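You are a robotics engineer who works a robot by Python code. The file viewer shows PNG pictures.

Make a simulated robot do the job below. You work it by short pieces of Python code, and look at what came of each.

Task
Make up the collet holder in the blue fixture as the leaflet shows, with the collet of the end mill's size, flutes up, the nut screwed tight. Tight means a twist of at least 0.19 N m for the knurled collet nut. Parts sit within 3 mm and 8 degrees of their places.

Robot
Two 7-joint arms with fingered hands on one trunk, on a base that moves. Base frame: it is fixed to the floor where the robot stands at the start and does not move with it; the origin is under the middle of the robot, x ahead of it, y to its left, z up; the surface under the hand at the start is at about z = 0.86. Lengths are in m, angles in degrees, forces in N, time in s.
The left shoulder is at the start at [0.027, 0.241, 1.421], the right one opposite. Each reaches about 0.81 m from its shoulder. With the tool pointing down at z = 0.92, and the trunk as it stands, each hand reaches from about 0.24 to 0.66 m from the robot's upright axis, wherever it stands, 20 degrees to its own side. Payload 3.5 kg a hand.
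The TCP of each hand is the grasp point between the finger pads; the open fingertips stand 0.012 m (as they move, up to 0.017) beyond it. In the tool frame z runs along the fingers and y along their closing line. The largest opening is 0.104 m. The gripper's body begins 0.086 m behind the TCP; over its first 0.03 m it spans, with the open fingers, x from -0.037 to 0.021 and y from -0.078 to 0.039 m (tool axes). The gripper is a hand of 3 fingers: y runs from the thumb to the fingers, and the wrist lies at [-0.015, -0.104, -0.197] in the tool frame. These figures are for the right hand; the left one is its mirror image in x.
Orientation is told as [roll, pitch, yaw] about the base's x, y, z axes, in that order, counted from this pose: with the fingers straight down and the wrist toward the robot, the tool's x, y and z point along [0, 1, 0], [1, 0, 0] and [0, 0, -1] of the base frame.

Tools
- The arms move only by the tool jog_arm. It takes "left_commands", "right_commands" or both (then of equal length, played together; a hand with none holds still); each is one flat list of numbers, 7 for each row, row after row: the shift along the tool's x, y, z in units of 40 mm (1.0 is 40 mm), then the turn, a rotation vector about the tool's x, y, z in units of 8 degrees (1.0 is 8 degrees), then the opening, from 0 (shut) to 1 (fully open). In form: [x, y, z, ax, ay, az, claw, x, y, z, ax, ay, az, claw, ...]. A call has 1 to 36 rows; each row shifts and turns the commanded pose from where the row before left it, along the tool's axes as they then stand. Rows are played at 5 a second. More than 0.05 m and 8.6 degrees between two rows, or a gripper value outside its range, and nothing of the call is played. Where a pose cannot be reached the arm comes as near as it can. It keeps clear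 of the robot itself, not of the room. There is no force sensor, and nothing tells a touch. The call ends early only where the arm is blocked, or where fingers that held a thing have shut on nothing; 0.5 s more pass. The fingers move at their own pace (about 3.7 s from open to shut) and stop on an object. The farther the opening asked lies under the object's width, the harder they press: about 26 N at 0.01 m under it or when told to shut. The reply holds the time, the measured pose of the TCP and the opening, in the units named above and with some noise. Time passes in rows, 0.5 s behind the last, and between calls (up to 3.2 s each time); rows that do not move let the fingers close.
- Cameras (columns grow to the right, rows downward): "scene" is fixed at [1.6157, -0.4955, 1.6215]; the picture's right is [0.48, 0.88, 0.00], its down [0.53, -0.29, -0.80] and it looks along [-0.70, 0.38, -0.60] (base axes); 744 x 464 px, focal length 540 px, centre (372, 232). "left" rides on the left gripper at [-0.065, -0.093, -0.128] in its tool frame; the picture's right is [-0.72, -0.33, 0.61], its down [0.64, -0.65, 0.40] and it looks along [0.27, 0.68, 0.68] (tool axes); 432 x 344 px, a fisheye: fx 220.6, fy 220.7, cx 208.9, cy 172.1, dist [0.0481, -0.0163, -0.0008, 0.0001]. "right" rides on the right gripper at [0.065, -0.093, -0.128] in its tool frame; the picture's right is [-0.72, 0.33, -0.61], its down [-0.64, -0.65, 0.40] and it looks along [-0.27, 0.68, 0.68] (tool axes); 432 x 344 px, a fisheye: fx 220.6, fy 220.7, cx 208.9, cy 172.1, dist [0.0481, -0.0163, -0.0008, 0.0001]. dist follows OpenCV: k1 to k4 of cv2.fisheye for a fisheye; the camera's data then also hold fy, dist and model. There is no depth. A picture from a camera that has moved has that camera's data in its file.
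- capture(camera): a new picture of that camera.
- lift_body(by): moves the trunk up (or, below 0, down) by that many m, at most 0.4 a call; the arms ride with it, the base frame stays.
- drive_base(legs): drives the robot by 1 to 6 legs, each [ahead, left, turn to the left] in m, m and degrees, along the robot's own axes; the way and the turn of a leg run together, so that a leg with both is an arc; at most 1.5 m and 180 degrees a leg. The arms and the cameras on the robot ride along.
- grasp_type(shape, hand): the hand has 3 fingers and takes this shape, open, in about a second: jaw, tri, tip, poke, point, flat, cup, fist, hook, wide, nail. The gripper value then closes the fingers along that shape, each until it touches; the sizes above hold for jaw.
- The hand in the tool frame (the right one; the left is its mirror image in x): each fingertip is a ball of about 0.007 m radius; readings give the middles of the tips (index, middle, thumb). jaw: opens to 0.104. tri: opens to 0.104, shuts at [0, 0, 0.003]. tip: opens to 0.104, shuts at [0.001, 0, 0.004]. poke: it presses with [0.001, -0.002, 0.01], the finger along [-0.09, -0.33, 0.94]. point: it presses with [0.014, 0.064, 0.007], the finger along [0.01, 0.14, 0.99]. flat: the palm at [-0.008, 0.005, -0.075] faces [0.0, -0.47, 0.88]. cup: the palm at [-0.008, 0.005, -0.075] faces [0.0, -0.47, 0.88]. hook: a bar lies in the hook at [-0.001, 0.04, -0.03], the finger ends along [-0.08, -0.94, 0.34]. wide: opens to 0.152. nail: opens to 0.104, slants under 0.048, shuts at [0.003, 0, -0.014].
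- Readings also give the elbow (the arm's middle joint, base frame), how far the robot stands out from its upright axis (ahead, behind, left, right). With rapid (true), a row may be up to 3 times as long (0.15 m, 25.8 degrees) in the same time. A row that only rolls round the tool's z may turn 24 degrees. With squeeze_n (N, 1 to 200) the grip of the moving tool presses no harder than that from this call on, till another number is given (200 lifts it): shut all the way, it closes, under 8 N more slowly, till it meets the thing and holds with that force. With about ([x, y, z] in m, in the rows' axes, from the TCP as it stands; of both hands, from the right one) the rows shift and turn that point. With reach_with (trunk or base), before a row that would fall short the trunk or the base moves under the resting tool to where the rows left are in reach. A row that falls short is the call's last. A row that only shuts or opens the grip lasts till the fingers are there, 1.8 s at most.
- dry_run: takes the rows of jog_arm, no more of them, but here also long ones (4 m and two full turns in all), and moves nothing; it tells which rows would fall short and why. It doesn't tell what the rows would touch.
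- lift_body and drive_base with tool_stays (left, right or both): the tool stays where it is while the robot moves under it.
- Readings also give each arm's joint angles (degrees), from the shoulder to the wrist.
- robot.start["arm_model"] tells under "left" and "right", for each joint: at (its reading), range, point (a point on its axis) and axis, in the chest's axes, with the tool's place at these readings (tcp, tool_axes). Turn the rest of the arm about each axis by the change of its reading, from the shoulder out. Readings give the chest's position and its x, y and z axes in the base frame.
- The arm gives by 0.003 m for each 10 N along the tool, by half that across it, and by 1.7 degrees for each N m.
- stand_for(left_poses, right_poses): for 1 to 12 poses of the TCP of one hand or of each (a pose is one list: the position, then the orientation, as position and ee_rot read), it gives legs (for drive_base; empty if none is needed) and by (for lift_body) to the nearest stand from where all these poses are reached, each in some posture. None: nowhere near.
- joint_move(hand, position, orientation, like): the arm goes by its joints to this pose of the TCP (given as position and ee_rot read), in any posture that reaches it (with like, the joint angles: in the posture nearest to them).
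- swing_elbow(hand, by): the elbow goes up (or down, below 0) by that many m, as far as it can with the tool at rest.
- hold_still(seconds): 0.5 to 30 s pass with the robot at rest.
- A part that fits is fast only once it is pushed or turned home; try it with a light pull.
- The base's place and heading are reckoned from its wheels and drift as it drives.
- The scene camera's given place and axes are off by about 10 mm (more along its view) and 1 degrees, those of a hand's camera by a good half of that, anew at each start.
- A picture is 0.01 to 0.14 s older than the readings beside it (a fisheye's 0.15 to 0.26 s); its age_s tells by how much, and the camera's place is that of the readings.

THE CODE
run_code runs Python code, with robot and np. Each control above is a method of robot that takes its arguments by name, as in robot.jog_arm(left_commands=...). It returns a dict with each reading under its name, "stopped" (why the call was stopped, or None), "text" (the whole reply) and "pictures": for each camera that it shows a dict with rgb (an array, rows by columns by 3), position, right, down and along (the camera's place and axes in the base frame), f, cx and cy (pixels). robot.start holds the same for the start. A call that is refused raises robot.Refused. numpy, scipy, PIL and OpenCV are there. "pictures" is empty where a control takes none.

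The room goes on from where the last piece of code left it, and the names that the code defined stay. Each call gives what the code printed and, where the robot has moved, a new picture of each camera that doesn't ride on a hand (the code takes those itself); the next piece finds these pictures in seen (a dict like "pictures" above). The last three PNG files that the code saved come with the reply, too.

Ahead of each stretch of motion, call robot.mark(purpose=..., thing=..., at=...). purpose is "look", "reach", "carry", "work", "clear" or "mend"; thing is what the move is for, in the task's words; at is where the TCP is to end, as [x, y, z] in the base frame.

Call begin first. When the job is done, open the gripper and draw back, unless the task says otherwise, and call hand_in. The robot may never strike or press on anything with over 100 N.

Request:
begin()

```text
The code runs in /workdir/runs/start0.
time_s: 0.0
left_position: [0.3989, 0.0935, 1.1637]
left_ee_rot: [-0.1, 0.0, 0.1]
left_finger_gap: 0.1037
left_shape: jaw
left_fingertips: [[-0.0054, 0.0578, 0.003], [0.0114, 0.0588, 0.0034], [-0.0003, -0.0587, 0.0018]]
left_joint angles: [20.9, -1.6, -28.8, 128.6, -10.4, -113.8, 23.1]
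left_elbow: [0.153, 0.2168, 1.1457]
right_position: [0.4613, -0.2056, 1.1454]
right_ee_rot: [0.1, 0.0, 0.0]
right_finger_gap: 0.1038
right_shape: jaw
right_fingertips: [[0.0063, 0.0581, 0.0025], [-0.011, 0.0596, 0.0037], [0.0001, -0.0591, 0.0021]]
right_joint angles: [24.8, 19.6, -17.8, 120.4, 14.2, -100.9, 25.2]
right_elbow: [0.1676, -0.3343, 1.1713]
trunk travel left (down, up): [-0.516, 0.239]
robot x, y, heading: [0.0027, 0.0012, 0.2]
stands out: [0.536, 0.24, 0.3, 0.399]
chest position: [0.0072, 0.0013, 1.4217]
chest axes: [[0.9998, 0.0, -0.0188], [0.0, 1.0, 0.0], [0.0188, 0.0, 0.9998]]
at 0 s; pictures: scene
```

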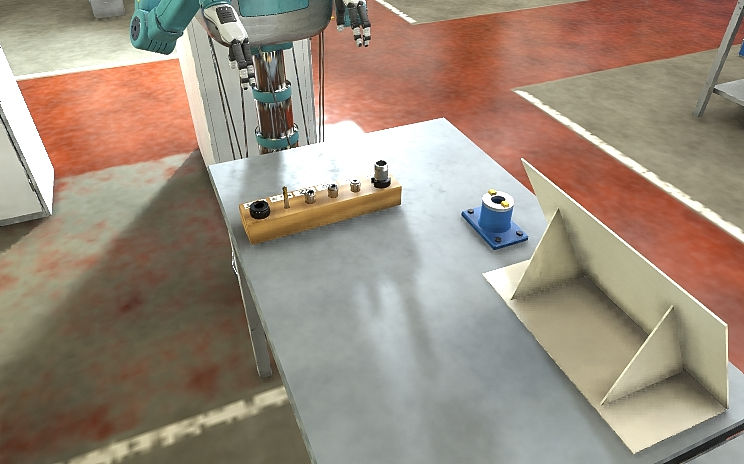

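```python
from PIL import Image
import json
print({k:(v if k not in('pictures',) else list(v)) for k,v in robot.start.items()})
def save(p,name,sc=1,box=None):
    im=Image.fromarray(p['rgb'])
    if box: im=im.crop(box)
    if sc!=1: im=im.resize((int(im.width*sc),int(im.height*sc)),Image.BICUBIC)
    im.save(name)
P={}
for c in ['scene','left','right']:
    r=robot.capture(camera=c); P[c]=r['pictures'][c]
    print({k:v for k,v in P[c].items() if k!='rgb'})
save(P['scene'],'s.png',4,(220,130,560,270))
save(P['left'],'l.png',2.5);save(P['right'],'r.png',2.5)
```

```text
{'stopped': None, 'text': 'time_s: 0.0\nleft_position: [0.3989, 0.0935, 1.1637]\nleft_ee_rot: [-0.1, 0.0, 0.1]\nleft_finger_gap: 0.1037\nleft_shape: jaw\nleft_fingertips: [[-0.0054, 0.0578, 0.003], [0.0114, 0.0588, 0.0034], [-0.0003, -0.0587, 0.0018]]\nleft_joint angles: [20.9, -1.6, -28.8, 128.6, -10.4, -113.8, 23.1]\nleft_elbow: [0.153, 0.2168, 1.1457]\nright_position: [0.4613, -0.2056, 1.1454]\nright_ee_rot: [0.1, 0.0, 0.0]\nright_finger_gap: 0.1038\nright_shape: jaw\nright_fingertips: [[0.0063, 0.0581, 0.0025], [-0.011, 0.0596, 0.0037], [0.0001, -0.0591, 0.0021]]\nright_joint angles: [24.8, 19.6, -17.8, 120.4, 14.2, -100.9, 25.2]\nright_elbow: [0.1676, -0.3343, 1.1713]\ntrunk travel left (down, up): [-0.516, 0.239]\nrobot x, y, heading: [0.0027, 0.0012, 0.2]\nstands out: [0.536, 0.24, 0.3, 0.399]\nchest position: [0.0072, 0.0013, 1.4217]\nchest axes: [[0.9998, 0.0, -0.0188], [0.0, 1.0, 0.0], [0.0188, 0.0, 0.9998]]', 'time_s': 0.0, 'left_position': [0.3989, 0.0935, 1.1637], 'left_ee_rot': [-0.1, 0.0, 0.1], 'left_finger_gap': 0.1037, 'left_shape': 'jaw', 'left_fingertips': [[-0.0054, 0.0578, 0.003], [0.0114, 0.0588, 0.0034], [-0.0003, -0.0587, 0.0018]], 'left_joint angles': [20.9, -1.6, -28.8, 128.6,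 -10.4, -113.8, 23.1], 'left_elbow': [0.153, 0.2168, 1.1457], 'right_position': [0.4613, -0.2056, 1.1454], 'right_ee_rot': [0.1, 0.0, 0.0], 'right_finger_gap': 0.1038, 'right_shape': 'jaw', 'right_fingertips': [[0.0063, 0.0581, 0.0025], [-0.011, 0.0596, 0.0037], [0.0001, -0.0591, 0.0021]], 'right_joint angles': [24.8, 19.6, -17.8, 120.4, 14.2, -100.9, 25.2], 'right_elbow': [0.1676, -0.3343, 1.1713], 'trunk travel left (down, up)': [-0.516, 0.239], 'robot x, y, heading': [0.0027, 0.0012, 0.2], 'stands out': [0.536, 0.24, 0.3, 0.399], 'chest position': [0.0072, 0.0013, 1.4217], 'chest axes': [[0.9998, 0.0, -0.0188], [0.0, 1.0, 0.0], [0.0188, 0.0, 0.9998]], 'pictures': ['scene', 'right', 'left'], 'arm_model': {'left': {'at': [20.89, -1.55, -28.79, 128.62, -10.39, -113.8, 23.11], 'range': [[-66.0, 170.0], [-23.0, 147.0], [-147.0, 147.0], [2.0, 144.0], [-164.0, 164.0], [-115.0, 115.0], [-172.0, 172.0]], 'point': [[0.02, 0.1735, 0.0], [0.02, 0.2405, 0.0], [0.0522, 0.2381, -0.0845], [0.1509, 0.2185, -0.2723], [0.2103, 0.1773, -0.213], [0.2887, 0.1093, -0.0546], [0.3226, 0.1093, -0.0979]], 'axis': [[0.0, -1.0, 0.0], [0.9343, 0.0, 0.3566], [-0.3564, 0.0271, 0.9339], [-0.4584, -0.8761, -0.1495], [-0.4136, 0.3592, -0.8366], [-0.309, -0.9197, -0.2421], [-0.6167, -0.0001, 0.7872]], 'slides': [False, False, False, False, False, False, False], 'tcp': [0.3968, 0.0942, -0.2498], 'tool_axes': [[0.0, 1.0, 0.0001], [0.9998, 0.0, 0.0187], [0.0187, 0.0001, -0.9998]]}, 'right': {'at': [24.78, 19.62, -17.78, 120.38, 14.21, -100.88, 25.19], 'range': [[-66.0, 170.0], [-23.0, 147.0], [-147.0, 147.0], [2.0, 144.0], [-164.0, 164.0], [-115.0, 115.0], [-172.0, 172.0]], 'point': [[0.02, -0.1735, 0.0], [0.02, -0.2405, 0.0], [0.0557, -0.2709, -0.0774], [0.1652, -0.3336, -0.2491], [0.2401, -0.3005, -0.2038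], [0.3505, -0.2213, -0.072], [0.3844, -0.2213, -0.1153]], 'axis': [[0.0, -1.0, 0.0], [-0.9079, 0.0, -0.4192], [0.3949, -0.3359, -0.8552], [0.1431, -0.8969, 0.4184], [0.5832, 0.4179, 0.6965], [0.335, -0.9049, 0.2625], [0.6167, -0.0001, -0.7872]], 'slides': [False, False, False, False, False, False, False], 'tcp': [0.4586, -0.2063, -0.2672], 'tool_axes': [[0.0001, 1.0, 0.0], [0.9998, -0.0001, 0.0187], [0.0187, 0.0, -0.9998]]}}}
{'position': array([ 1.6157, -0.4955,  1.6215]), 'right': array([0.4782, 0.8783, 0.    ]), 'down': array([ 0.5303, -0.2887, -0.7972]), 'along': array([-0.7001,  0.3812, -0.6038]), 'f': 540.0, 'cx': 372.0, 'cy': 232.0, 'age_s': 0.08}
{'position': array([0.3057, 0.0311, 1.2913]), 'right': array([-0.3266, -0.7193, -0.6131]), 'down': array([-0.6524,  0.6409, -0.4044]), 'along': array([ 0.6839,  0.2679, -0.6786]), 'f': 220.6, 'cx': 208.9, 'cy': 172.1, 'fy': 220.7, 'dist': array([ 0.0481, -0.0163, -0.0008,  0.0001]), 'model': 'fisheye', 'age_s': 0.184}
{'position': array([ 0.3701, -0.1421,  1.2724]), 'right': array([ 0.3261, -0.7187,  0.6141]), 'down': array([-0.6523, -0.6413, -0.404 ]), 'along': array([ 0.6841, -0.2689, -0.678 ]), 'f': 220.6, 'cx': 208.9, 'cy': 172.1, 'fy': 220.7, 'dist': array([ 0.0481, -0.0163, -0.0008,  0.0001]), 'model': 'fisheye', 'age_s': 0.208}
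at 0 s; pictures: s.png, l.png, r.png
```

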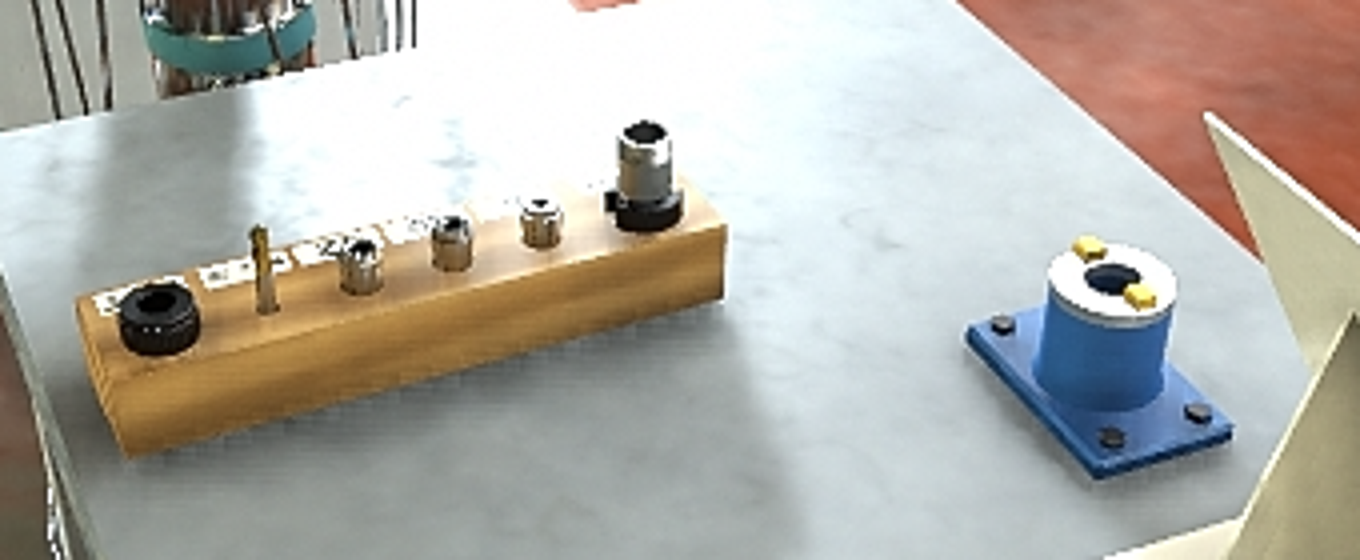

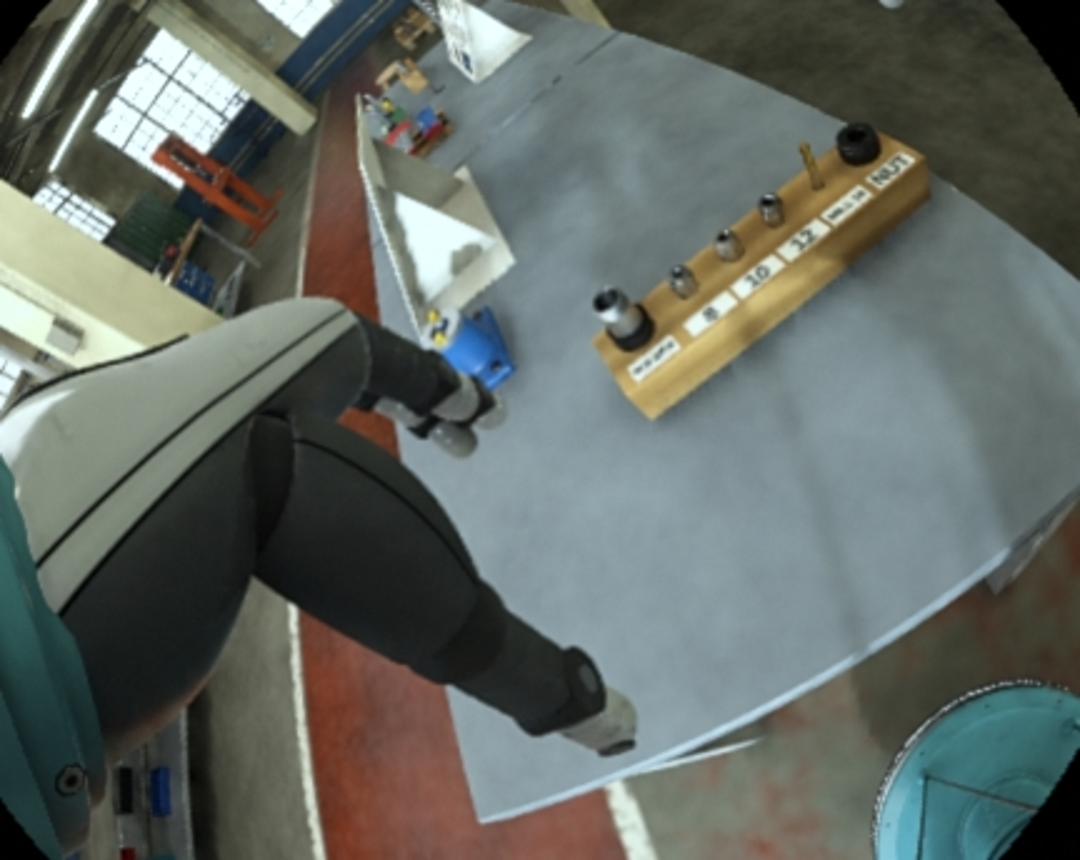

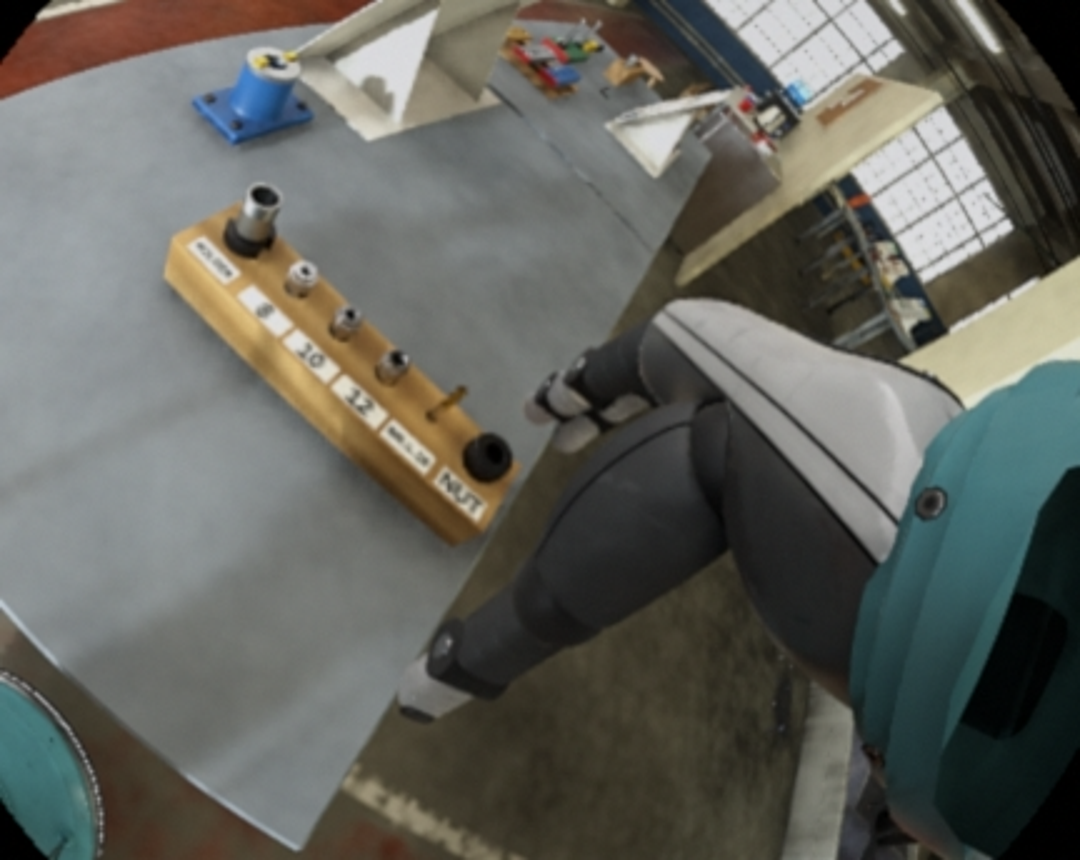

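```python
import cv2
from scipy.spatial.transform import Rotation as Rot
np.set_printoptions(precision=4,suppress=True,linewidth=160)
def camR(p): return np.stack([p['right'],p['down'],p['along']],1)
def ray(p,u,v):
    if p.get('model')=='fisheye':
        x=(u-p['cx'])/p['f'];y=(v-p['cy'])/p['fy'];td=np.hypot(x,y);t=td;k=p['dist']
        for _ in range(20):
            t=t-(t*(1+k[0]*t**2+k[1]*t**4+k[2]*t**6+k[3]*t**8)-td)/(1+3*k[0]*t**2+5*k[1]*t**4+7*k[2]*t**6+9*k[3]*t**8)
        d=np.array([x/td*np.sin(t),y/td*np.sin(t),np.cos(t)]) if td>1e-9 else np.array([0,0,1.])
    else:
        d=np.array([(u-p['cx'])/p['f'],(v-p['cy'])/p['f'],1.])
    d=camR(p)@d
    return np.array(p['position']),d/np.linalg.norm(d)
def proj(p,X):
    X=np.atleast_2d(X);c=(X-p['position'])@camR(p)
    if p.get('model')=='fisheye':
        r=np.hypot(c[:,0],c[:,1])+1e-12;t=np.arctan2(r,c[:,2]);k=p['dist']
        td=t*(1+k[0]*t**2+k[1]*t**4+k[2]*t**6+k[3]*t**8)
        return np.stack([p['cx']+p['f']*td*c[:,0]/r,p['cy']+p['fy']*td*c[:,1]/r],1)
    return np.stack([p['cx']+p['f']*c[:,0]/c[:,2],p['cy']+p['f']*c[:,1]/c[:,2]],1)
def onz(p,u,v,z):
    o,d=ray(p,u,v);return o+d*(z-o[2])/d[2]
def tri(obs):
    A=np.zeros((3,3));b=np.zeros(3)
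    for p,u,v in obs:
        o,d=ray(p,u,v);M=np.eye(3)-np.outer(d,d);A+=M;b+=M@o
    X=np.linalg.solve(A,b)
    return X,[ (proj(p,X)[0]-[u,v]).round(1) for p,u,v in obs]
S,L,R=P['scene'],P['left'],P['right']
def s4(u,v): return (S,220+u/4-.5,130+v/4-.5)
def l25(u,v): return (L,u/2.5-.5,v/2.5-.5)
def r25(u,v): return (R,u/2.5-.5,v/2.5-.5)
for n,o in dict(holder=[s4(645,131),l25(607,299),r25(264,194)],c8=[s4(541,205),l25(679,272),r25(305,271)],c10=[s4(452,223),l25(725,237),r25(350,316)],c12=[s4(361,246),l25(769,201),r25(398,359)],mill=[s4(259,228),l25(803,145),r25(464,390)],nut=[s4(157,298),l25(857,135),r25(493,455)],fix=[s4(1112,279),r25(273,62)],
  tabFL=[(S,444,118),l25(480,820)],tabFR=[(S,208,165),r25(300,848)],standc=[(S,483,273),l25(515,261),r25(367,140)],rackc=[s4(77,298),l25(927,160),r25(484,531)]).items():
    print(n,*tri(o))
for n,(u,v) in dict(a=(483,273),b=(636,453),c=(727,408),d=(530,260),e=(444,118),f=(208,165),g=(315,463)).items(): print(n,onz(S,u,v,0.86))
save(P['scene'],'s.png',2);save(L,'l.png',6,(120,0,260,160));save(R,'r.png',6,(60,60,220,230))
```

```text
holder [0.6679 0.0287 0.9883] [array([-5.6,  5.1]), array([-0.5, -1.9]), array([-4.9, -7.7])]
c8 [ 0.6629 -0.0346  0.9591] [array([-4.8,  3.4]), array([ 0.1, -1.6]), array([-4.6, -6.3])]
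c10 [ 0.6558 -0.0859  0.9606] [array([-4.2,  2.6]), array([ 0.5, -2. ]), array([-4.9, -5.5])]
c12 [ 0.6523 -0.1374  0.9615] [array([-3. ,  1.7]), array([ 0.7, -2.2]), array([-4.5, -3.9])]
mill [ 0.6473 -0.1897  0.9878] [array([-1.5,  1.2]), array([ 1.3, -2.6]), array([-4., -3.])]
nut [ 0.6429 -0.2464  0.9586] [array([0.1, 0.8]), array([ 1.3, -2.3]), array([-2.6, -1.3])]
fix [0.8815 0.2023 0.9506] [array([-6.2,  7.3]), array([-1.2, -6.9])]
tabFL [0.3822 0.4127 0.8938] [array([-3.9,  3.9]), array([-7.1,  1. ])]
tabFR [ 0.3369 -0.2807  0.9106] [array([1.6, 0.4]), array([1.9, 1.9])]
standc [0.9922 0.0888 0.8761] [array([-6.3,  5.2]), array([0.3, 0.2]), array([-1.2, -5.1])]
rackc [ 0.5916 -0.2762  0.9368] [array([1.1, 1.1]), array([ 0.6, -4.2]), array([-3.9,  0.7])]
a [0.972  0.1233 0.86  ]
b [1.4116 0.0714 0.86  ]
c [1.428  0.2668 0.86  ]
d [0.9869 0.2401 0.86  ]
e [0.3073 0.4824 0.86  ]
f [ 0.2415 -0.2688  0.86  ]
g [ 1.1936 -0.3625  0.86  ]
at 0 s; pictures: s.png, l.png, r.png
```

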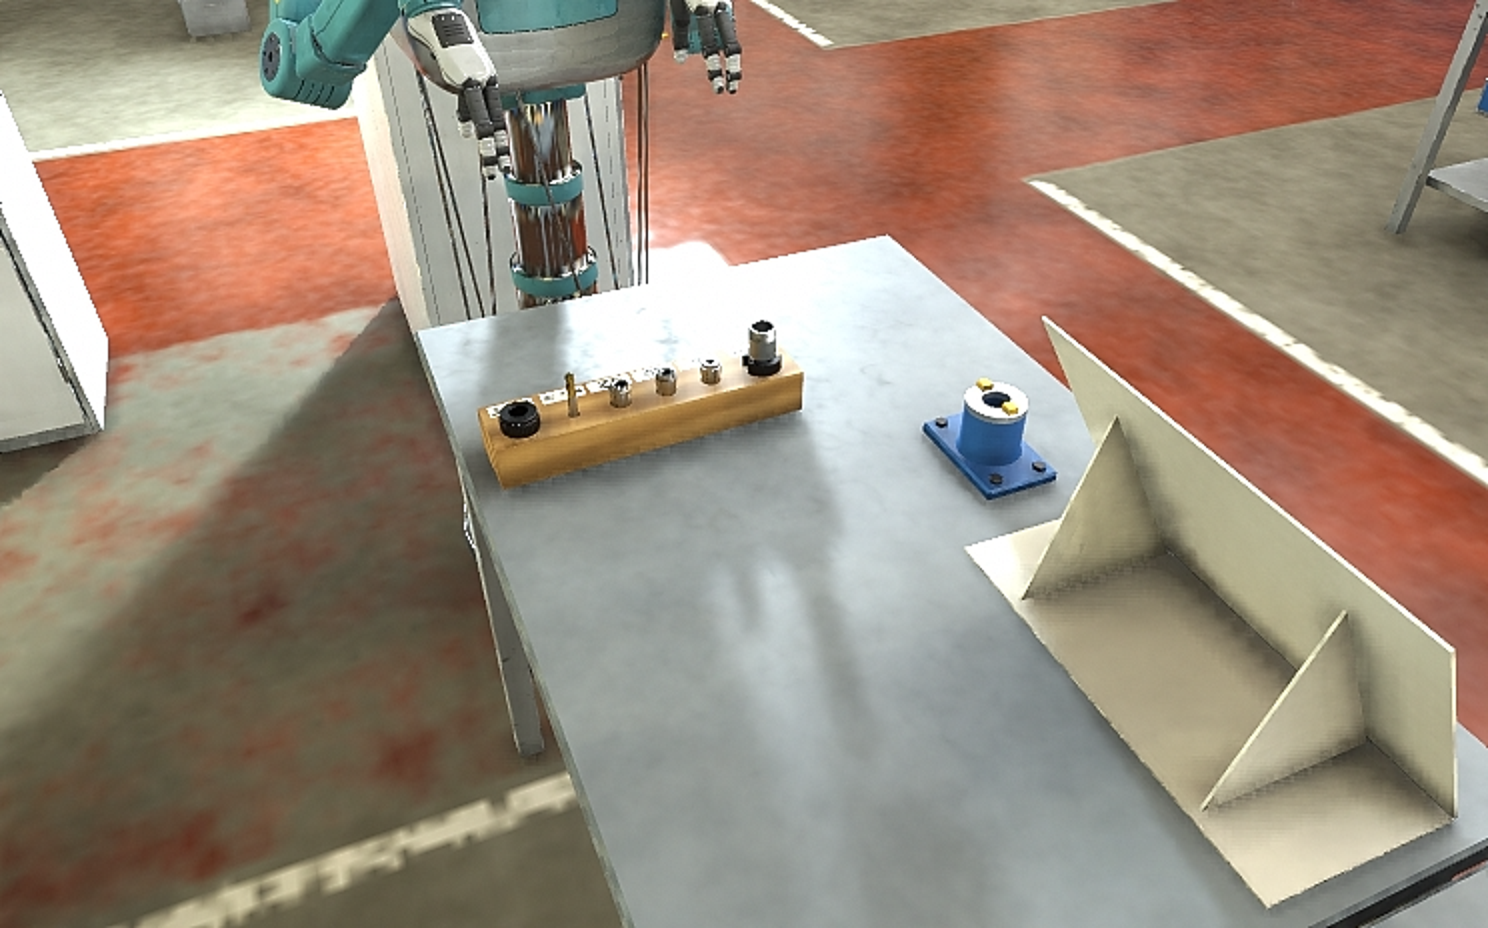

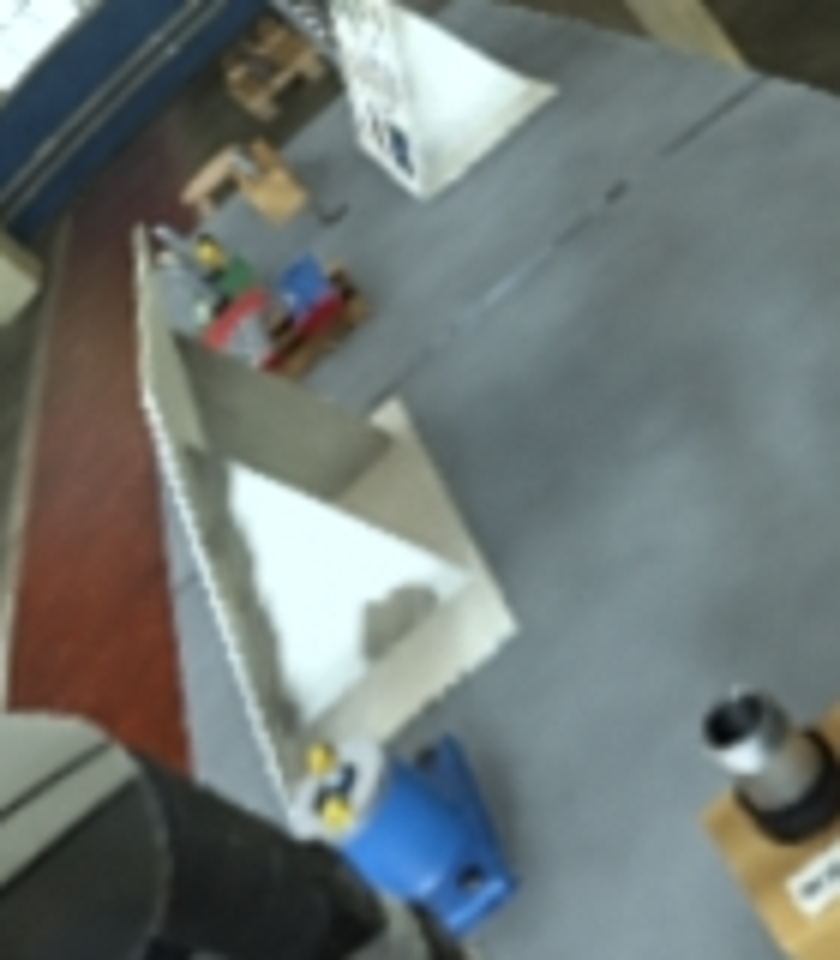

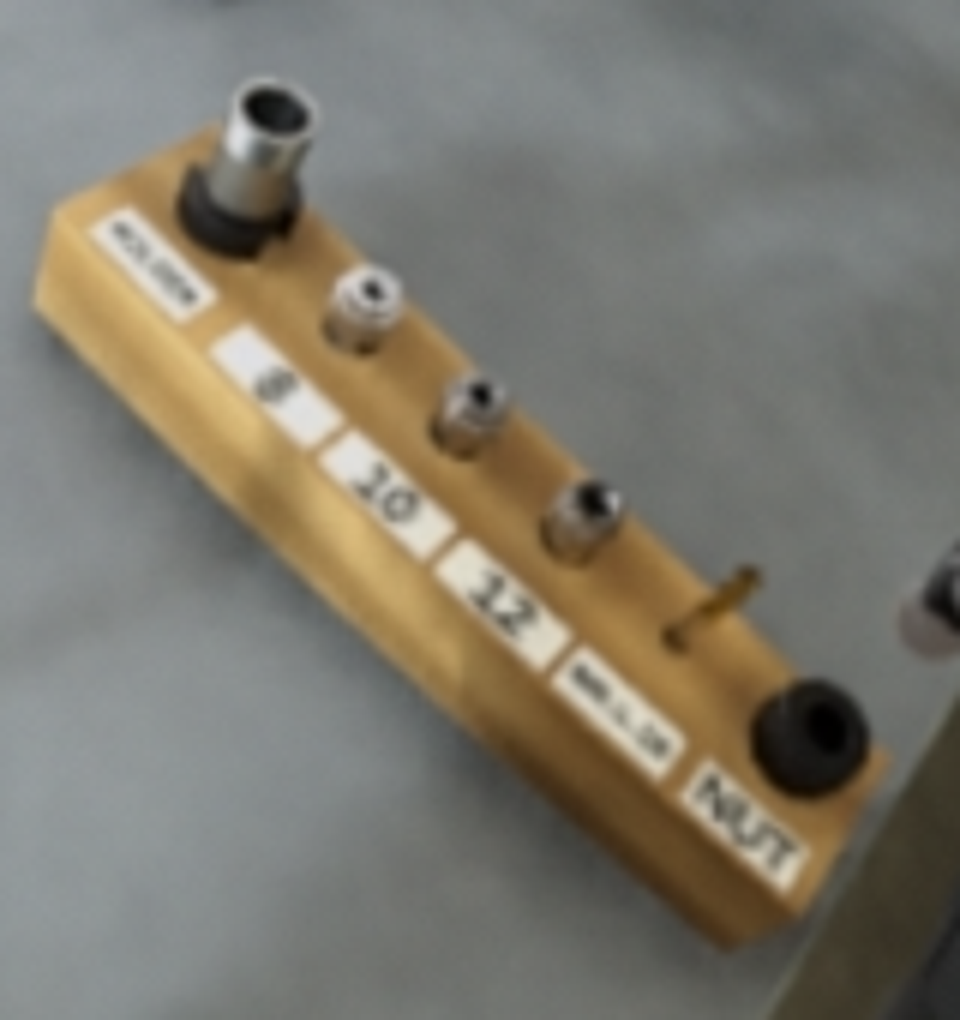

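```python
from scipy.optimize import least_squares
AM=robot.start['arm_model']
R0=np.array([[0,1,0],[1,0,0],[0,0,-1.]]).T
def rpy2R(e): return Rot.from_euler('xyz',e,degrees=True).as_matrix()@R0
def R2rpy(Rm): return Rot.from_matrix(Rm@R0.T).as_euler('xyz',degrees=True)
def rod(a,t):
    K=np.array([[0,-a[2],a[1]],[a[2],0,-a[0]],[-a[1],a[0],0]]);return np.eye(3)+np.sin(t)*K+(1-np.cos(t))*K@K
AMn={h:dict(at=np.array(AM[h]['at']),pt=np.array(AM[h]['point']),ax=np.array(AM[h]['axis'])/np.linalg.norm(AM[h]['axis'],axis=1)[:,None],rg=np.array(AM[h]['range']),tcp=np.array(AM[h]['tcp']),R=np.array(AM[h]['tool_axes']).T) for h in AM}
def fk(h,q,pts=False):
    m=AMn[h];Rm=np.eye(3);t=np.zeros(3);J=[]
    for i in range(7):
        J.append(Rm@m['pt'][i]+t)
        Ri=rod(m['ax'][i],np.radians(q[i]-m['at'][i]));ti=m['pt'][i]-Ri@m['pt'][i]
        t=Rm@ti+t;Rm=Rm@Ri
    out=(Rm@m['tcp']+t,Rm@m['R'])
    return out+(np.array(J),) if pts else out
def chest(x,y,hd,z=1.4217):
    Rz=Rot.from_euler('z',hd,degrees=True).as_matrix()
    return np.array([x,y,z])+Rz@[0.0045,0,0], Rz@Rot.from_euler('y',0.0188).as_matrix()
def ik(h,ch,p,Rm,q0=None,marg=3):
    m=AMn[h];pc=ch[1].T@(np.array(p)-ch[0]);Rc=ch[1].T@Rm
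    q0=np.clip(m['at'] if q0 is None else q0,m['rg'][:,0]+marg+.1,m['rg'][:,1]-marg-.1)
    def f(q):
        a,b=fk(h,q);return np.r_[(a-pc)*1000,Rot.from_matrix(b@Rc.T).as_rotvec()*200,(q-q0)*0.005]
    s=least_squares(f,q0,bounds=(m['rg'][:,0]+marg,m['rg'][:,1]-marg),max_nfev=60)
    return s.x,np.linalg.norm(s.fun[:6])
print(fk('right',[0,0,0,2,0,0,0],True))
print('cabinet',onz(S,200,150,0),onz(S,53,213,0),onz(S,0,226,0),onz(S,54,170,0))
print('leg',onz(S,266,378,0),'line',onz(S,516,90,0),onz(S,744,238,0),'shelf',onz(S,697,116,0))
for u,v in [(872,840),(880,780),(920,725),(980,692),(1040,682)]:
    print(onz(*l25(u,v),0.25),onz(*l25(u,v),0.3))
print('stand top',tri([(S,522,158),(L,120+143/6,395/6)]),tri([(S,727,325),(L,120+140/6,228/6)]))
print(robot.stand_for(right_poses=[[0.87,0.22,1.0,0,0,-90]]))
print(robot.stand_for(right_poses=[[0.87,0.22,1.0,0,0,-90],[0.63,-0.24,0.95,0,0,-90]]))
print(robot.stand_for(right_poses=[[0.63,-0.24,0.95,0,0,0]],left_poses=[[0.87,0.22,1.0,0,0,0]]))
```

```text
(array([ 0.0022, -0.2256, -0.8022]), array([[ 0.0001,  0.8192, -0.5735],
       [ 1.    , -0.0002, -0.0001],
       [-0.0002, -0.5735, -0.8192]]), array([[ 0.02  , -0.1735,  0.    ],
       [ 0.02  , -0.2405,  0.    ],
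       [ 0.02  , -0.2405, -0.0905],
       [ 0.0488, -0.2406, -0.3016],
       [ 0.0232, -0.2406, -0.3916],
       [ 0.0298, -0.2405, -0.5808],
       [ 0.0317, -0.2405, -0.6358]]))
cabinet [-1.518  -0.0075 -0.    ] [-1.2041 -0.8546  0.    ] [-1.2063 -1.0969  0.    ] [-1.6844 -0.8211  0.    ]
leg [ 0.3282 -0.2368  0.    ] line [-1.3134  2.3485  0.    ] [0.6502 2.1063 0.    ] shelf [-0.3569  3.1476  0.    ]
[0.1188 0.2174 0.25  ] [0.1278 0.2085 0.3   ]
[0.2049 0.1569 0.25  ] [0.2098 0.1509 0.3   ]
[0.246  0.0539 0.25  ] [0.2489 0.0528 0.3   ]
[ 0.2279 -0.0576  0.25  ] [ 0.2316 -0.0534  0.3   ]
[ 0.1722 -0.1484  0.25  ] [ 0.1786 -0.1398  0.3   ]
stand top (array([0.9999, 0.1364, 1.1382]), [array([-4. ,  4.7]), array([-3.4, -0. ])]) (array([1.4233, 0.0928, 1.1334]), [array([-4.2,  3.9]), array([-1.4, -0. ])])
{'stopped': None, 'text': 'legs: [[0.45, 0.675, 0.0]]\nby: 0.0', 'legs': [[0.45, 0.675, 0.0]], 'by': 0.0, 'pictures': {}}
{'stopped': None, 'text': 'legs: [[0.225, 0.075, 0.0], [0.0, 0.0, 90.0]]\nby: -0.1', 'legs': [[0.225, 0.075, 0.0], [0.0, 0.0, 90.0]], 'by': -0.1, 'pictures': {}}
{'stopped': None, 'text': 'legs: [[0.225, 0.0, 0.0], [0.0, 0.0, -15.0]]\nby: -0.1', 'legs': [[0.225, 0.0, 0.0], [0.0, 0.0, -15.0]], 'by': -0.1, 'pictures': {}}
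at 0 s; pictures: scene
```

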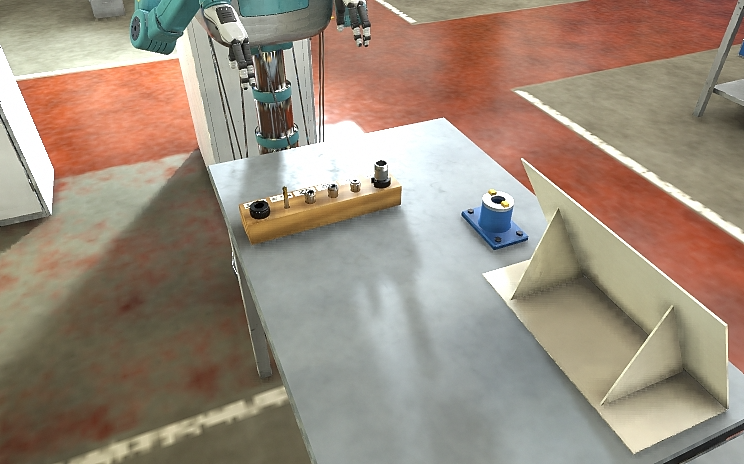

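```python
for u,v in [(480,820),(620,775),(800,683),(990,560),(1078,487)]: print('L edge',onz(*l25(u,v),0.86))
for u,v in [(300,848),(190,775),(2,603)]: print('R edge',onz(*r25(u,v),0.86))
print('rack base corners',onz(*l25(653,420),.86),onz(*r25(165,275),.86),onz(*l25(930,196),.86),onz(*r25(452,546),.86))
G=dict(holder=[0.65,0.035,0.96],collet=[0.64,-0.08,0.94],mill=[0.63,-0.185,0.96],nut=[0.62,-0.24,0.935],fix=[0.865,0.215,1.0])
def yawrange(h,ch,p,step=15):
    sh=ch[0]+ch[1]@AMn[h]['pt'][1]
    y0=np.round(np.degrees(np.arctan2(p[1]-sh[1],p[0]-sh[0]))/5)*5
    q0,e=ik(h,ch,p,rpy2R([0,0,y0]))
    if e>1: return None
    out=[]
    for sg in(-1,1):
        q=q0;y=y0
        while abs(y-y0)<180:
            q2,e=ik(h,ch,p,rpy2R([0,0,y+sg*step]),q)
            if e>1:break
            q=q2;y+=sg*step
        out.append(y)
    return out,y0,q0.round()
for st in [(0.08,0.12,-60,1.42),(0.08,0.12,-60,1.35),(0.10,0.1,-45,1.35),(0.10,0.15,-75,1.40),(0.12,0.05,-60,1.40)]:
    ch=chest(*st);print(st,ch[0]+ch[1]@AMn['left']['pt'][1])
    for n,p in G.items(): print('  ',n,yawrange('left',ch,p))
```

```text
L edge [0.3839 0.4214 0.86  ]
L edge [0.3671 0.2608 0.86  ]
L edge [0.3574 0.0962 0.86  ]
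L edge [ 0.3414 -0.0661  0.86  ]
L edge [ 0.3324 -0.1533  0.86  ]
R edge [ 0.334  -0.2954  0.86  ]
R edge [ 0.3421 -0.2039  0.86  ]
R edge [ 0.3558 -0.0382  0.86  ]
rack base corners [0.6332 0.0748 0.86  ] [0.6357 0.0595 0.86  ] [ 0.6101 -0.2871  0.86  ] [ 0.616  -0.2933  0.86  ]
(0.08, 0.12, -60, 1.42) [0.3005 0.219  1.4196]
   holder ([np.float64(-210.0), np.float64(150.0)], np.float64(-30.0), array([-11.,  17.,  20., 107.,   9., -65.,  18.]))
   collet ([np.float64(-145.0), np.float64(80.0)], np.float64(-40.0), array([  5.,  20.,   3.,  91.,   7., -60.,  21.]))
   mill ([np.float64(-125.0), np.float64(40.0)], np.float64(-50.0), array([ 22.,  17.,  -7.,  76.,   9., -59.,  15.]))
   nut ([np.float64(-100.0), np.float64(5.0)], np.float64(-55.0), array([ 32.,  13., -13.,  56.,  11., -49.,  11.]))
   fix ([np.float64(-60.0), np.float64(75.0)], np.float64(-0.0), array([  4.,  37.,  41.,  69.,  15., -61.,  17.]))
(0.08, 0.12, -60, 1.35) [0.3005 0.219  1.3496]
   holder ([np.float64(-210.0), np.float64(150.0)], np.float64(-30.0), array([ -8.,  18.,  24., 118.,  11., -79.,  16.]))
   collet ([np.float64(-175.0), np.float64(110.0)], np.float64(-40.0), array([  6.,  19.,   7., 103.,   8., -74.,  17.]))
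   mill ([np.float64(-140.0), np.float64(55.0)], np.float64(-50.0), array([ 23.,  17.,  -4.,  87.,  10., -73.,  13.]))
   nut ([np.float64(-115.0), np.float64(20.0)], np.float64(-55.0), array([ 31.,  14.,  -9.,  72.,  10., -64.,  10.]))
   fix ([np.float64(-75.0), np.float64(90.0)], np.float64(-0.0), array([  7.,  37.,  47.,  79.,  13., -74.,  13.]))
(0.1, 0.1, -45, 1.35) [0.2874 0.2527 1.3496]
   holder ([np.float64(-210.0), np.float64(150.0)], np.float64(-30.0), array([  4.,  17.,   5., 112.,   8., -80.,  15.]))
   collet ([np.float64(-150.0), np.float64(75.0)], np.float64(-45.0), array([ 17.,  14.,  -9.,  94.,  10., -72.,  10.]))
   mill ([np.float64(-125.0), np.float64(25.0)], np.float64(-50.0), array([ 33.,   6., -16.,  77.,   7., -69.,  10.]))
   nut ([np.float64(-100.0), np.float64(5.0)], np.float64(-55.0), array([ 41.,   0., -19.,  58.,   8., -59.,   7.]))
   fix ([np.float64(-65.0), np.float64(70.0)], np.float64(-5.0), array([ 22.,  36.,  22.,  74.,  15., -72.,  11.]))
(0.1, 0.15, -75, 1.4) [0.3386 0.1886 1.3996]
   holder ([np.float64(-205.0), np.float64(155.0)], np.float64(-25.0), array([-30.,  22.,  27., 119.,   7., -68.,  43.]))
   collet ([np.float64(-220.0), np.float64(140.0)], np.float64(-40.0), array([ -9.,  17.,  20., 105.,   6., -66.,  22.]))
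   mill ([np.float64(-155.0), np.float64(70.0)], np.float64(-50.0), array([  8.,  21.,   8.,  93.,   8., -67.,  19.]))
   nut ([np.float64(-130.0), np.float64(35.0)], np.float64(-55.0), array([ 17.,  21.,  -0.,  78.,   9., -59.,  18.]))
   fix ([np.float64(-70.0), np.float64(95.0)], np.float64(5.0), array([-13.,  29.,  66.,  85.,  13., -69.,  21.]))
(0.12, 0.05, -60, 1.4) [0.3405 0.149  1.3996]
   holder ([np.float64(-200.0), np.float64(160.0)], np.float64(-20.0), array([-30.,  25.,  19., 122.,   6., -67.,  42.]))
   collet ([np.float64(-215.0), np.float64(145.0)], np.float64(-35.0), array([-10.,  16.,  10., 111.,   4., -67.,  22.]))
   mill ([np.float64(-185.0), np.float64(100.0)], np.float64(-50.0), array([  6.,  18.,  -1., 100.,   9., -68.,  15.]))
   nut ([np.float64(-145.0), np.float64(50.0)], np.float64(-55.0), array([ 14.,  16.,  -8.,  87.,   9., -61.,  14.]))
   fix ([np.float64(-70.0), np.float64(110.0)], np.float64(5.0), array([ -9.,  33.,  53.,  84.,  17., -68.,  17.]))
at 0 s; pictures: none, as the robot has not moved
```

```python
from PIL import ImageDraw
def avgcap(c,n=6):
    rs=[robot.capture(camera=c) for _ in range(n)]
    ps=[r['pictures'][c] for r in rs];p=dict(ps[-1])
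    p['rgbf']=np.mean([q['rgb'].astype(float) for q in ps],0);p['rgb']=p['rgbf'].round().astype(np.uint8)
    p['position']=np.mean([q['position'] for q in ps],0)
    Rm=Rot.from_matrix([camR(q) for q in ps]).mean().as_matrix();p['right'],p['down'],p['along']=Rm.T
    for h in('left','right'):
        p[h+'_p']=np.mean([r[h+'_position'] for r in rs],0)
        p[h+'_R']=Rot.from_matrix([rpy2R(r[h+'_ee_rot']) for r in rs]).mean().as_matrix()
        p[h+'_tips']=np.mean([r[h+'_fingertips'] for r in rs],0)
        p[h+'_gap']=np.mean([r[h+'_finger_gap'] for r in rs],0)
    p['cam']=c;p['rd']={k:v for k,v in rs[-1].items() if k not in('pictures','text')}
    p['sd']=np.std([r['left_position'] for r in rs],0)
    return p
def zoom(p,name,box,sc,pts=None,lines=None,gamma=1,grid=10):
    a=p.get('rgbf',p['rgb'].astype(float));a=255*(np.clip(a,0,255)/255)**gamma
    im=Image.fromarray(a.round().astype(np.uint8)).crop(box);im=im.resize((im.width*sc,im.height*sc),Image.BICUBIC)
    d=ImageDraw.Draw(im);T=lambda u,v:((u-box[0]+.5)*sc,(v-box[1]+.5)*sc)
    if grid:
        for u in range(-(-box[0]//grid)*grid,box[2],grid):
            x,_=T(u,0);d.line([(x,0),(x,6)],fill='red');d.text((x-8,7),str(u),fill='red')
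            for v in range(-(-box[1]//grid)*grid,box[3],grid):
                x,y=T(u,v);d.rectangle([x-1,y-1,x,y],fill='cyan')
        for v in range(-(-box[1]//grid)*grid,box[3],grid):
            _,y=T(0,v);d.line([(0,y),(6,y)],fill='red');d.text((8,y-5),str(v),fill='red')
    if pts is not None:
        for u,v in pts:
            x,y=T(u,v);d.line([(x-5,y),(x+5,y)],fill='red');d.line([(x,y-5),(x,y+5)],fill='red')
    for ln in (lines or []):
        col='lime'
        if isinstance(ln,tuple): ln,col=ln
        d.line([T(u,v) for u,v in ln],fill=col)
    if name: im.save(name)
    return im
def mosaic(ims,name):
    W=sum(i.width for i in ims);H=max(i.height for i in ims);m=Image.new('RGB',(W,H));x=0
    for i in ims: m.paste(i,(x,0));x+=i.width
    m.save(name)
S0,L0,R0p=avgcap('scene'),avgcap('left'),avgcap('right')
print(S0['rd']['time_s'],R0p['rd']['time_s'],L0['sd'],np.std(S0['rgbf']-S['rgb']))
def tipsW(p,h): return p[h+'_p']+p[h+'_tips']@p[h+'_R'].T
zoom(S0,'s.png',(210,0,390,110),7,np.r_[proj(S0,tipsW(S0,'left')),proj(S0,tipsW(S0,'right'))])
zoom(L0,'l.png',(150,30,390,340),4,proj(L0,tipsW(L0,'left')))
zoom(R0p,'r.png',(60,10,250,344),4,proj(R0p,tipsW(R0p,'right')))
```

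```text
Traceback (most recent call last):
  File "code5", line 41, in <module>
    S0,L0,R0p=avgcap('scene'),avgcap('left'),avgcap('right')
              ~~~~~~^^^^^^^^^
  File "code5", line 10, in avgcap
    p[h+'_p']=np.mean([r[h+'_position'] for r in rs],0)
                       ~^^^^^^^^^^^^^^^
KeyError: 'left_position'
at 0 s; pictures: none, as the robot has not moved
```

```python
r=robot.capture(camera='left');print({k:v for k,v in r.items() if k!='pictures'})
r2=robot.capture(camera='left')
a,b=r['pictures']['left'],r2['pictures']['left']
print(np.std(a['rgb'].astype(float)-b['rgb']),a['position'],b['position'],a['along'],b['along'])
print([m for m in dir(robot) if not m.startswith('_')])
```

```text
{'stopped': None, 'text': 'taken', 'taken': ''}
1.5353032821501325 [0.3057 0.0311 1.2913] [0.3057 0.0311 1.2913] [ 0.6839  0.2679 -0.6786] [ 0.6839  0.2679 -0.6786]
['Refused', 'start']
at 0 s; pictures: none, as the robot has not moved
```

```python
LAST=robot.start
def avgcap(c,n=4):
    ps=[robot.capture(camera=c)['pictures'][c] for _ in range(n)];p=dict(ps[-1])
    p['rgbf']=np.mean([q['rgb'].astype(float) for q in ps],0);p['rgb']=p['rgbf'].round().astype(np.uint8)
    p['position']=np.mean([q['position'] for q in ps],0)
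    Rm=Rot.from_matrix([camR(q) for q in ps]).mean().as_matrix();p['right'],p['down'],p['along']=Rm.T
    for h in('left','right'):
        p[h+'_p']=np.array(LAST[h+'_position']);p[h+'_R']=rpy2R(LAST[h+'_ee_rot']);p[h+'_tips']=np.array(LAST[h+'_fingertips'])
    p['cam']=c;p['rd']={k:v for k,v in LAST.items() if k not in('pictures','text','arm_model')}
    return p
S0,L0,R0p=avgcap('scene'),avgcap('left'),avgcap('right')
def tipsW(p,h): return p[h+'_p']+p[h+'_tips']@p[h+'_R'].T
zoom(S0,'s.png',(210,0,390,110),7,np.r_[proj(S0,tipsW(S0,'left')),proj(S0,tipsW(S0,'right'))])
zoom(L0,'l.png',(150,30,390,340),4,proj(L0,tipsW(L0,'left')))
zoom(R0p,'r.png',(60,10,250,344),4,proj(R0p,tipsW(R0p,'right')))
for p,h in((L0,'left'),(R0p,'right')): print(p[h+'_R'].T@(p['position']-p[h+'_p']),'\n',(p[h+'_R'].T@camR(p)).T)
```

```text
[-0.0625 -0.0933 -0.1275] 
 [[-0.7177 -0.3279  0.6144]
 [ 0.6428 -0.6513  0.4033]
 [ 0.2679  0.6844  0.6782]]
[ 0.0637 -0.0912 -0.1269] 
 [[-0.7176  0.3261 -0.6154]
 [-0.642  -0.6524  0.4029]
 [-0.2701  0.6841  0.6775]]
at 0 s; pictures: s.png, l.png, r.png
```

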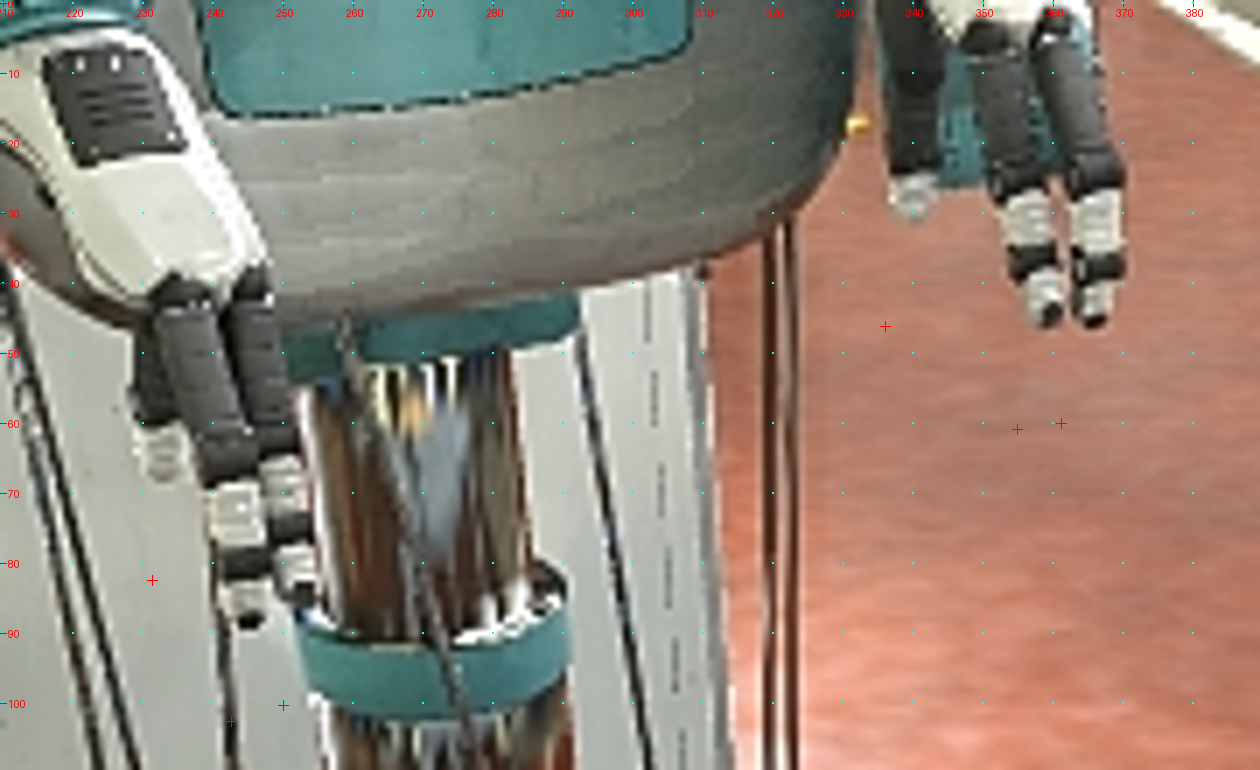

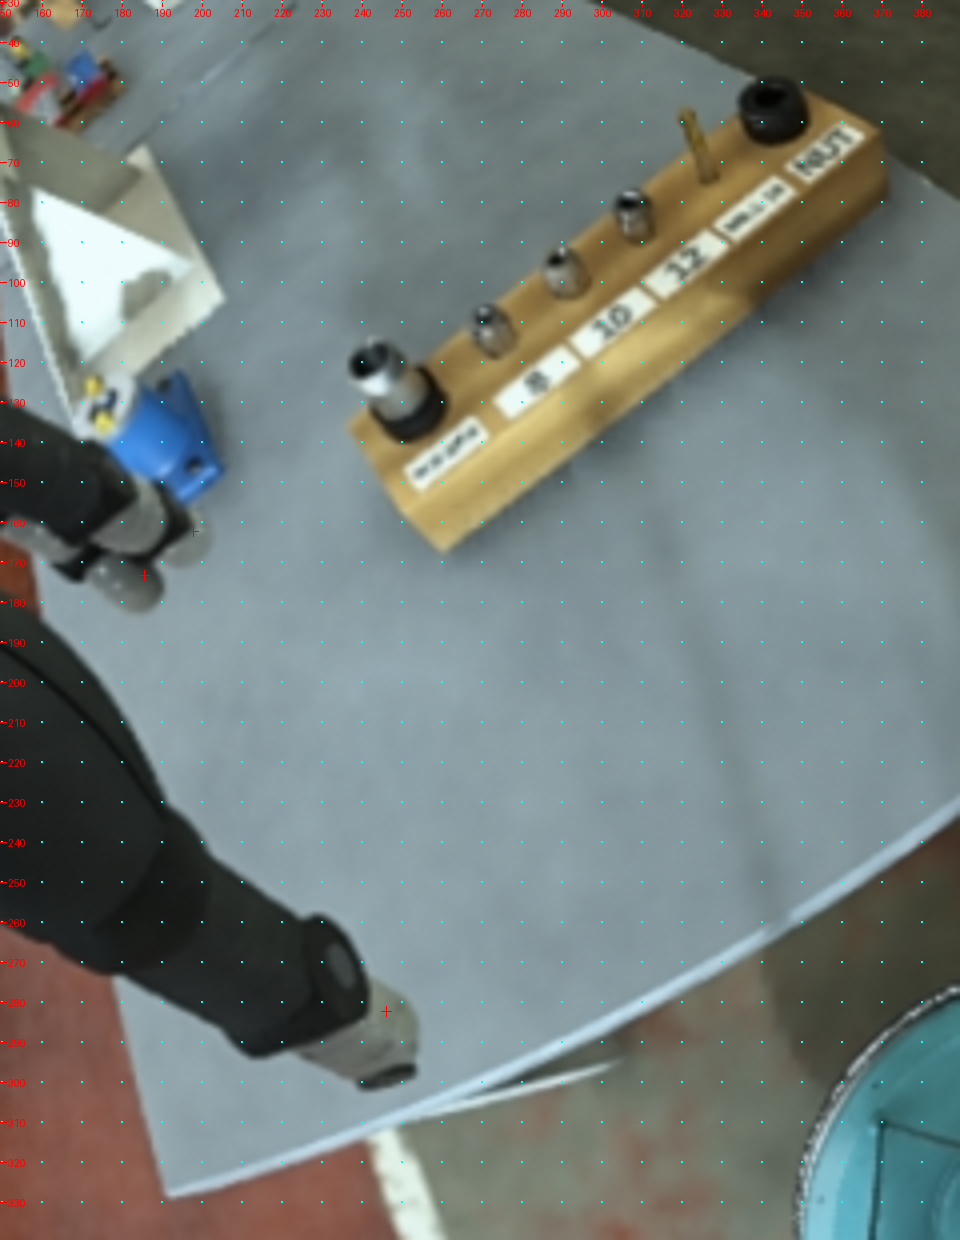

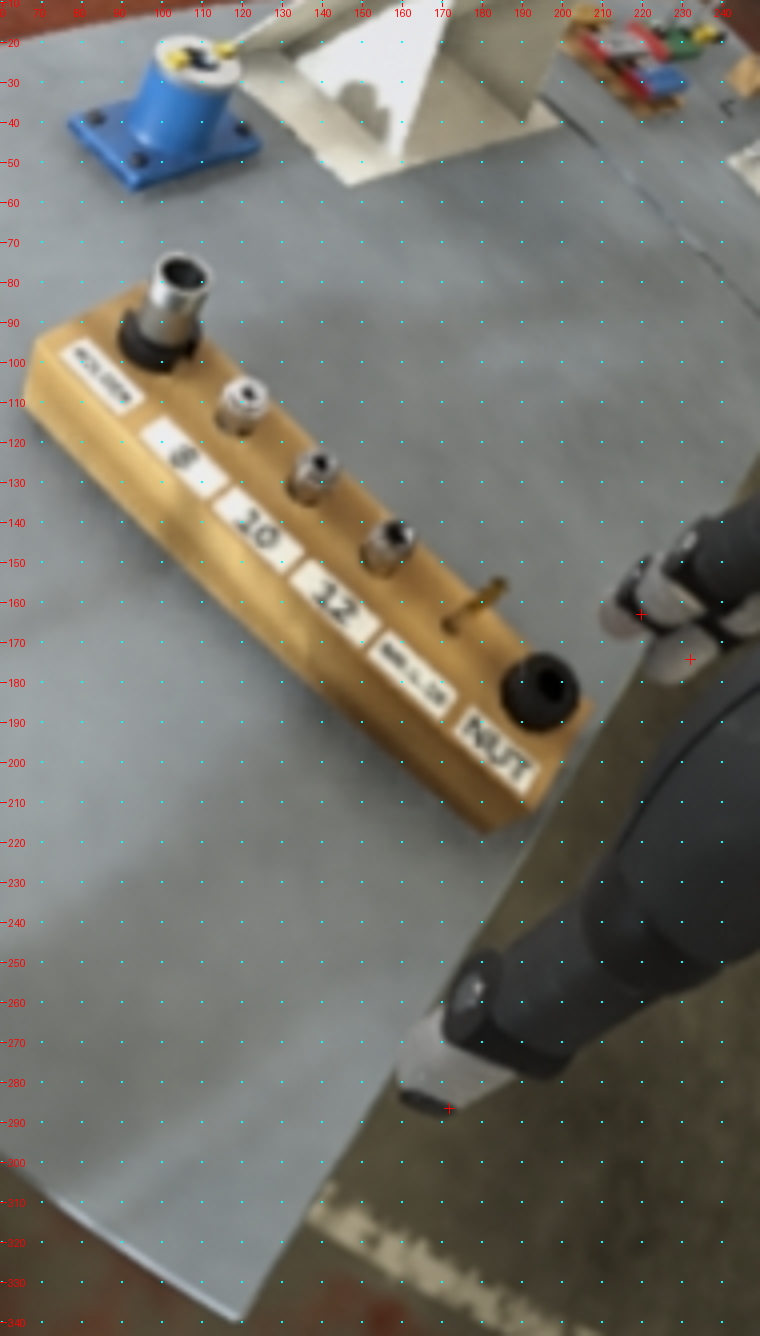

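```python
zoom(S0,'s.png',(230,150,410,255),8)
zoom(S0,'s2.png',(430,110,560,285),6)
```

```text
at 0 s; pictures: s.png, s2.png
```

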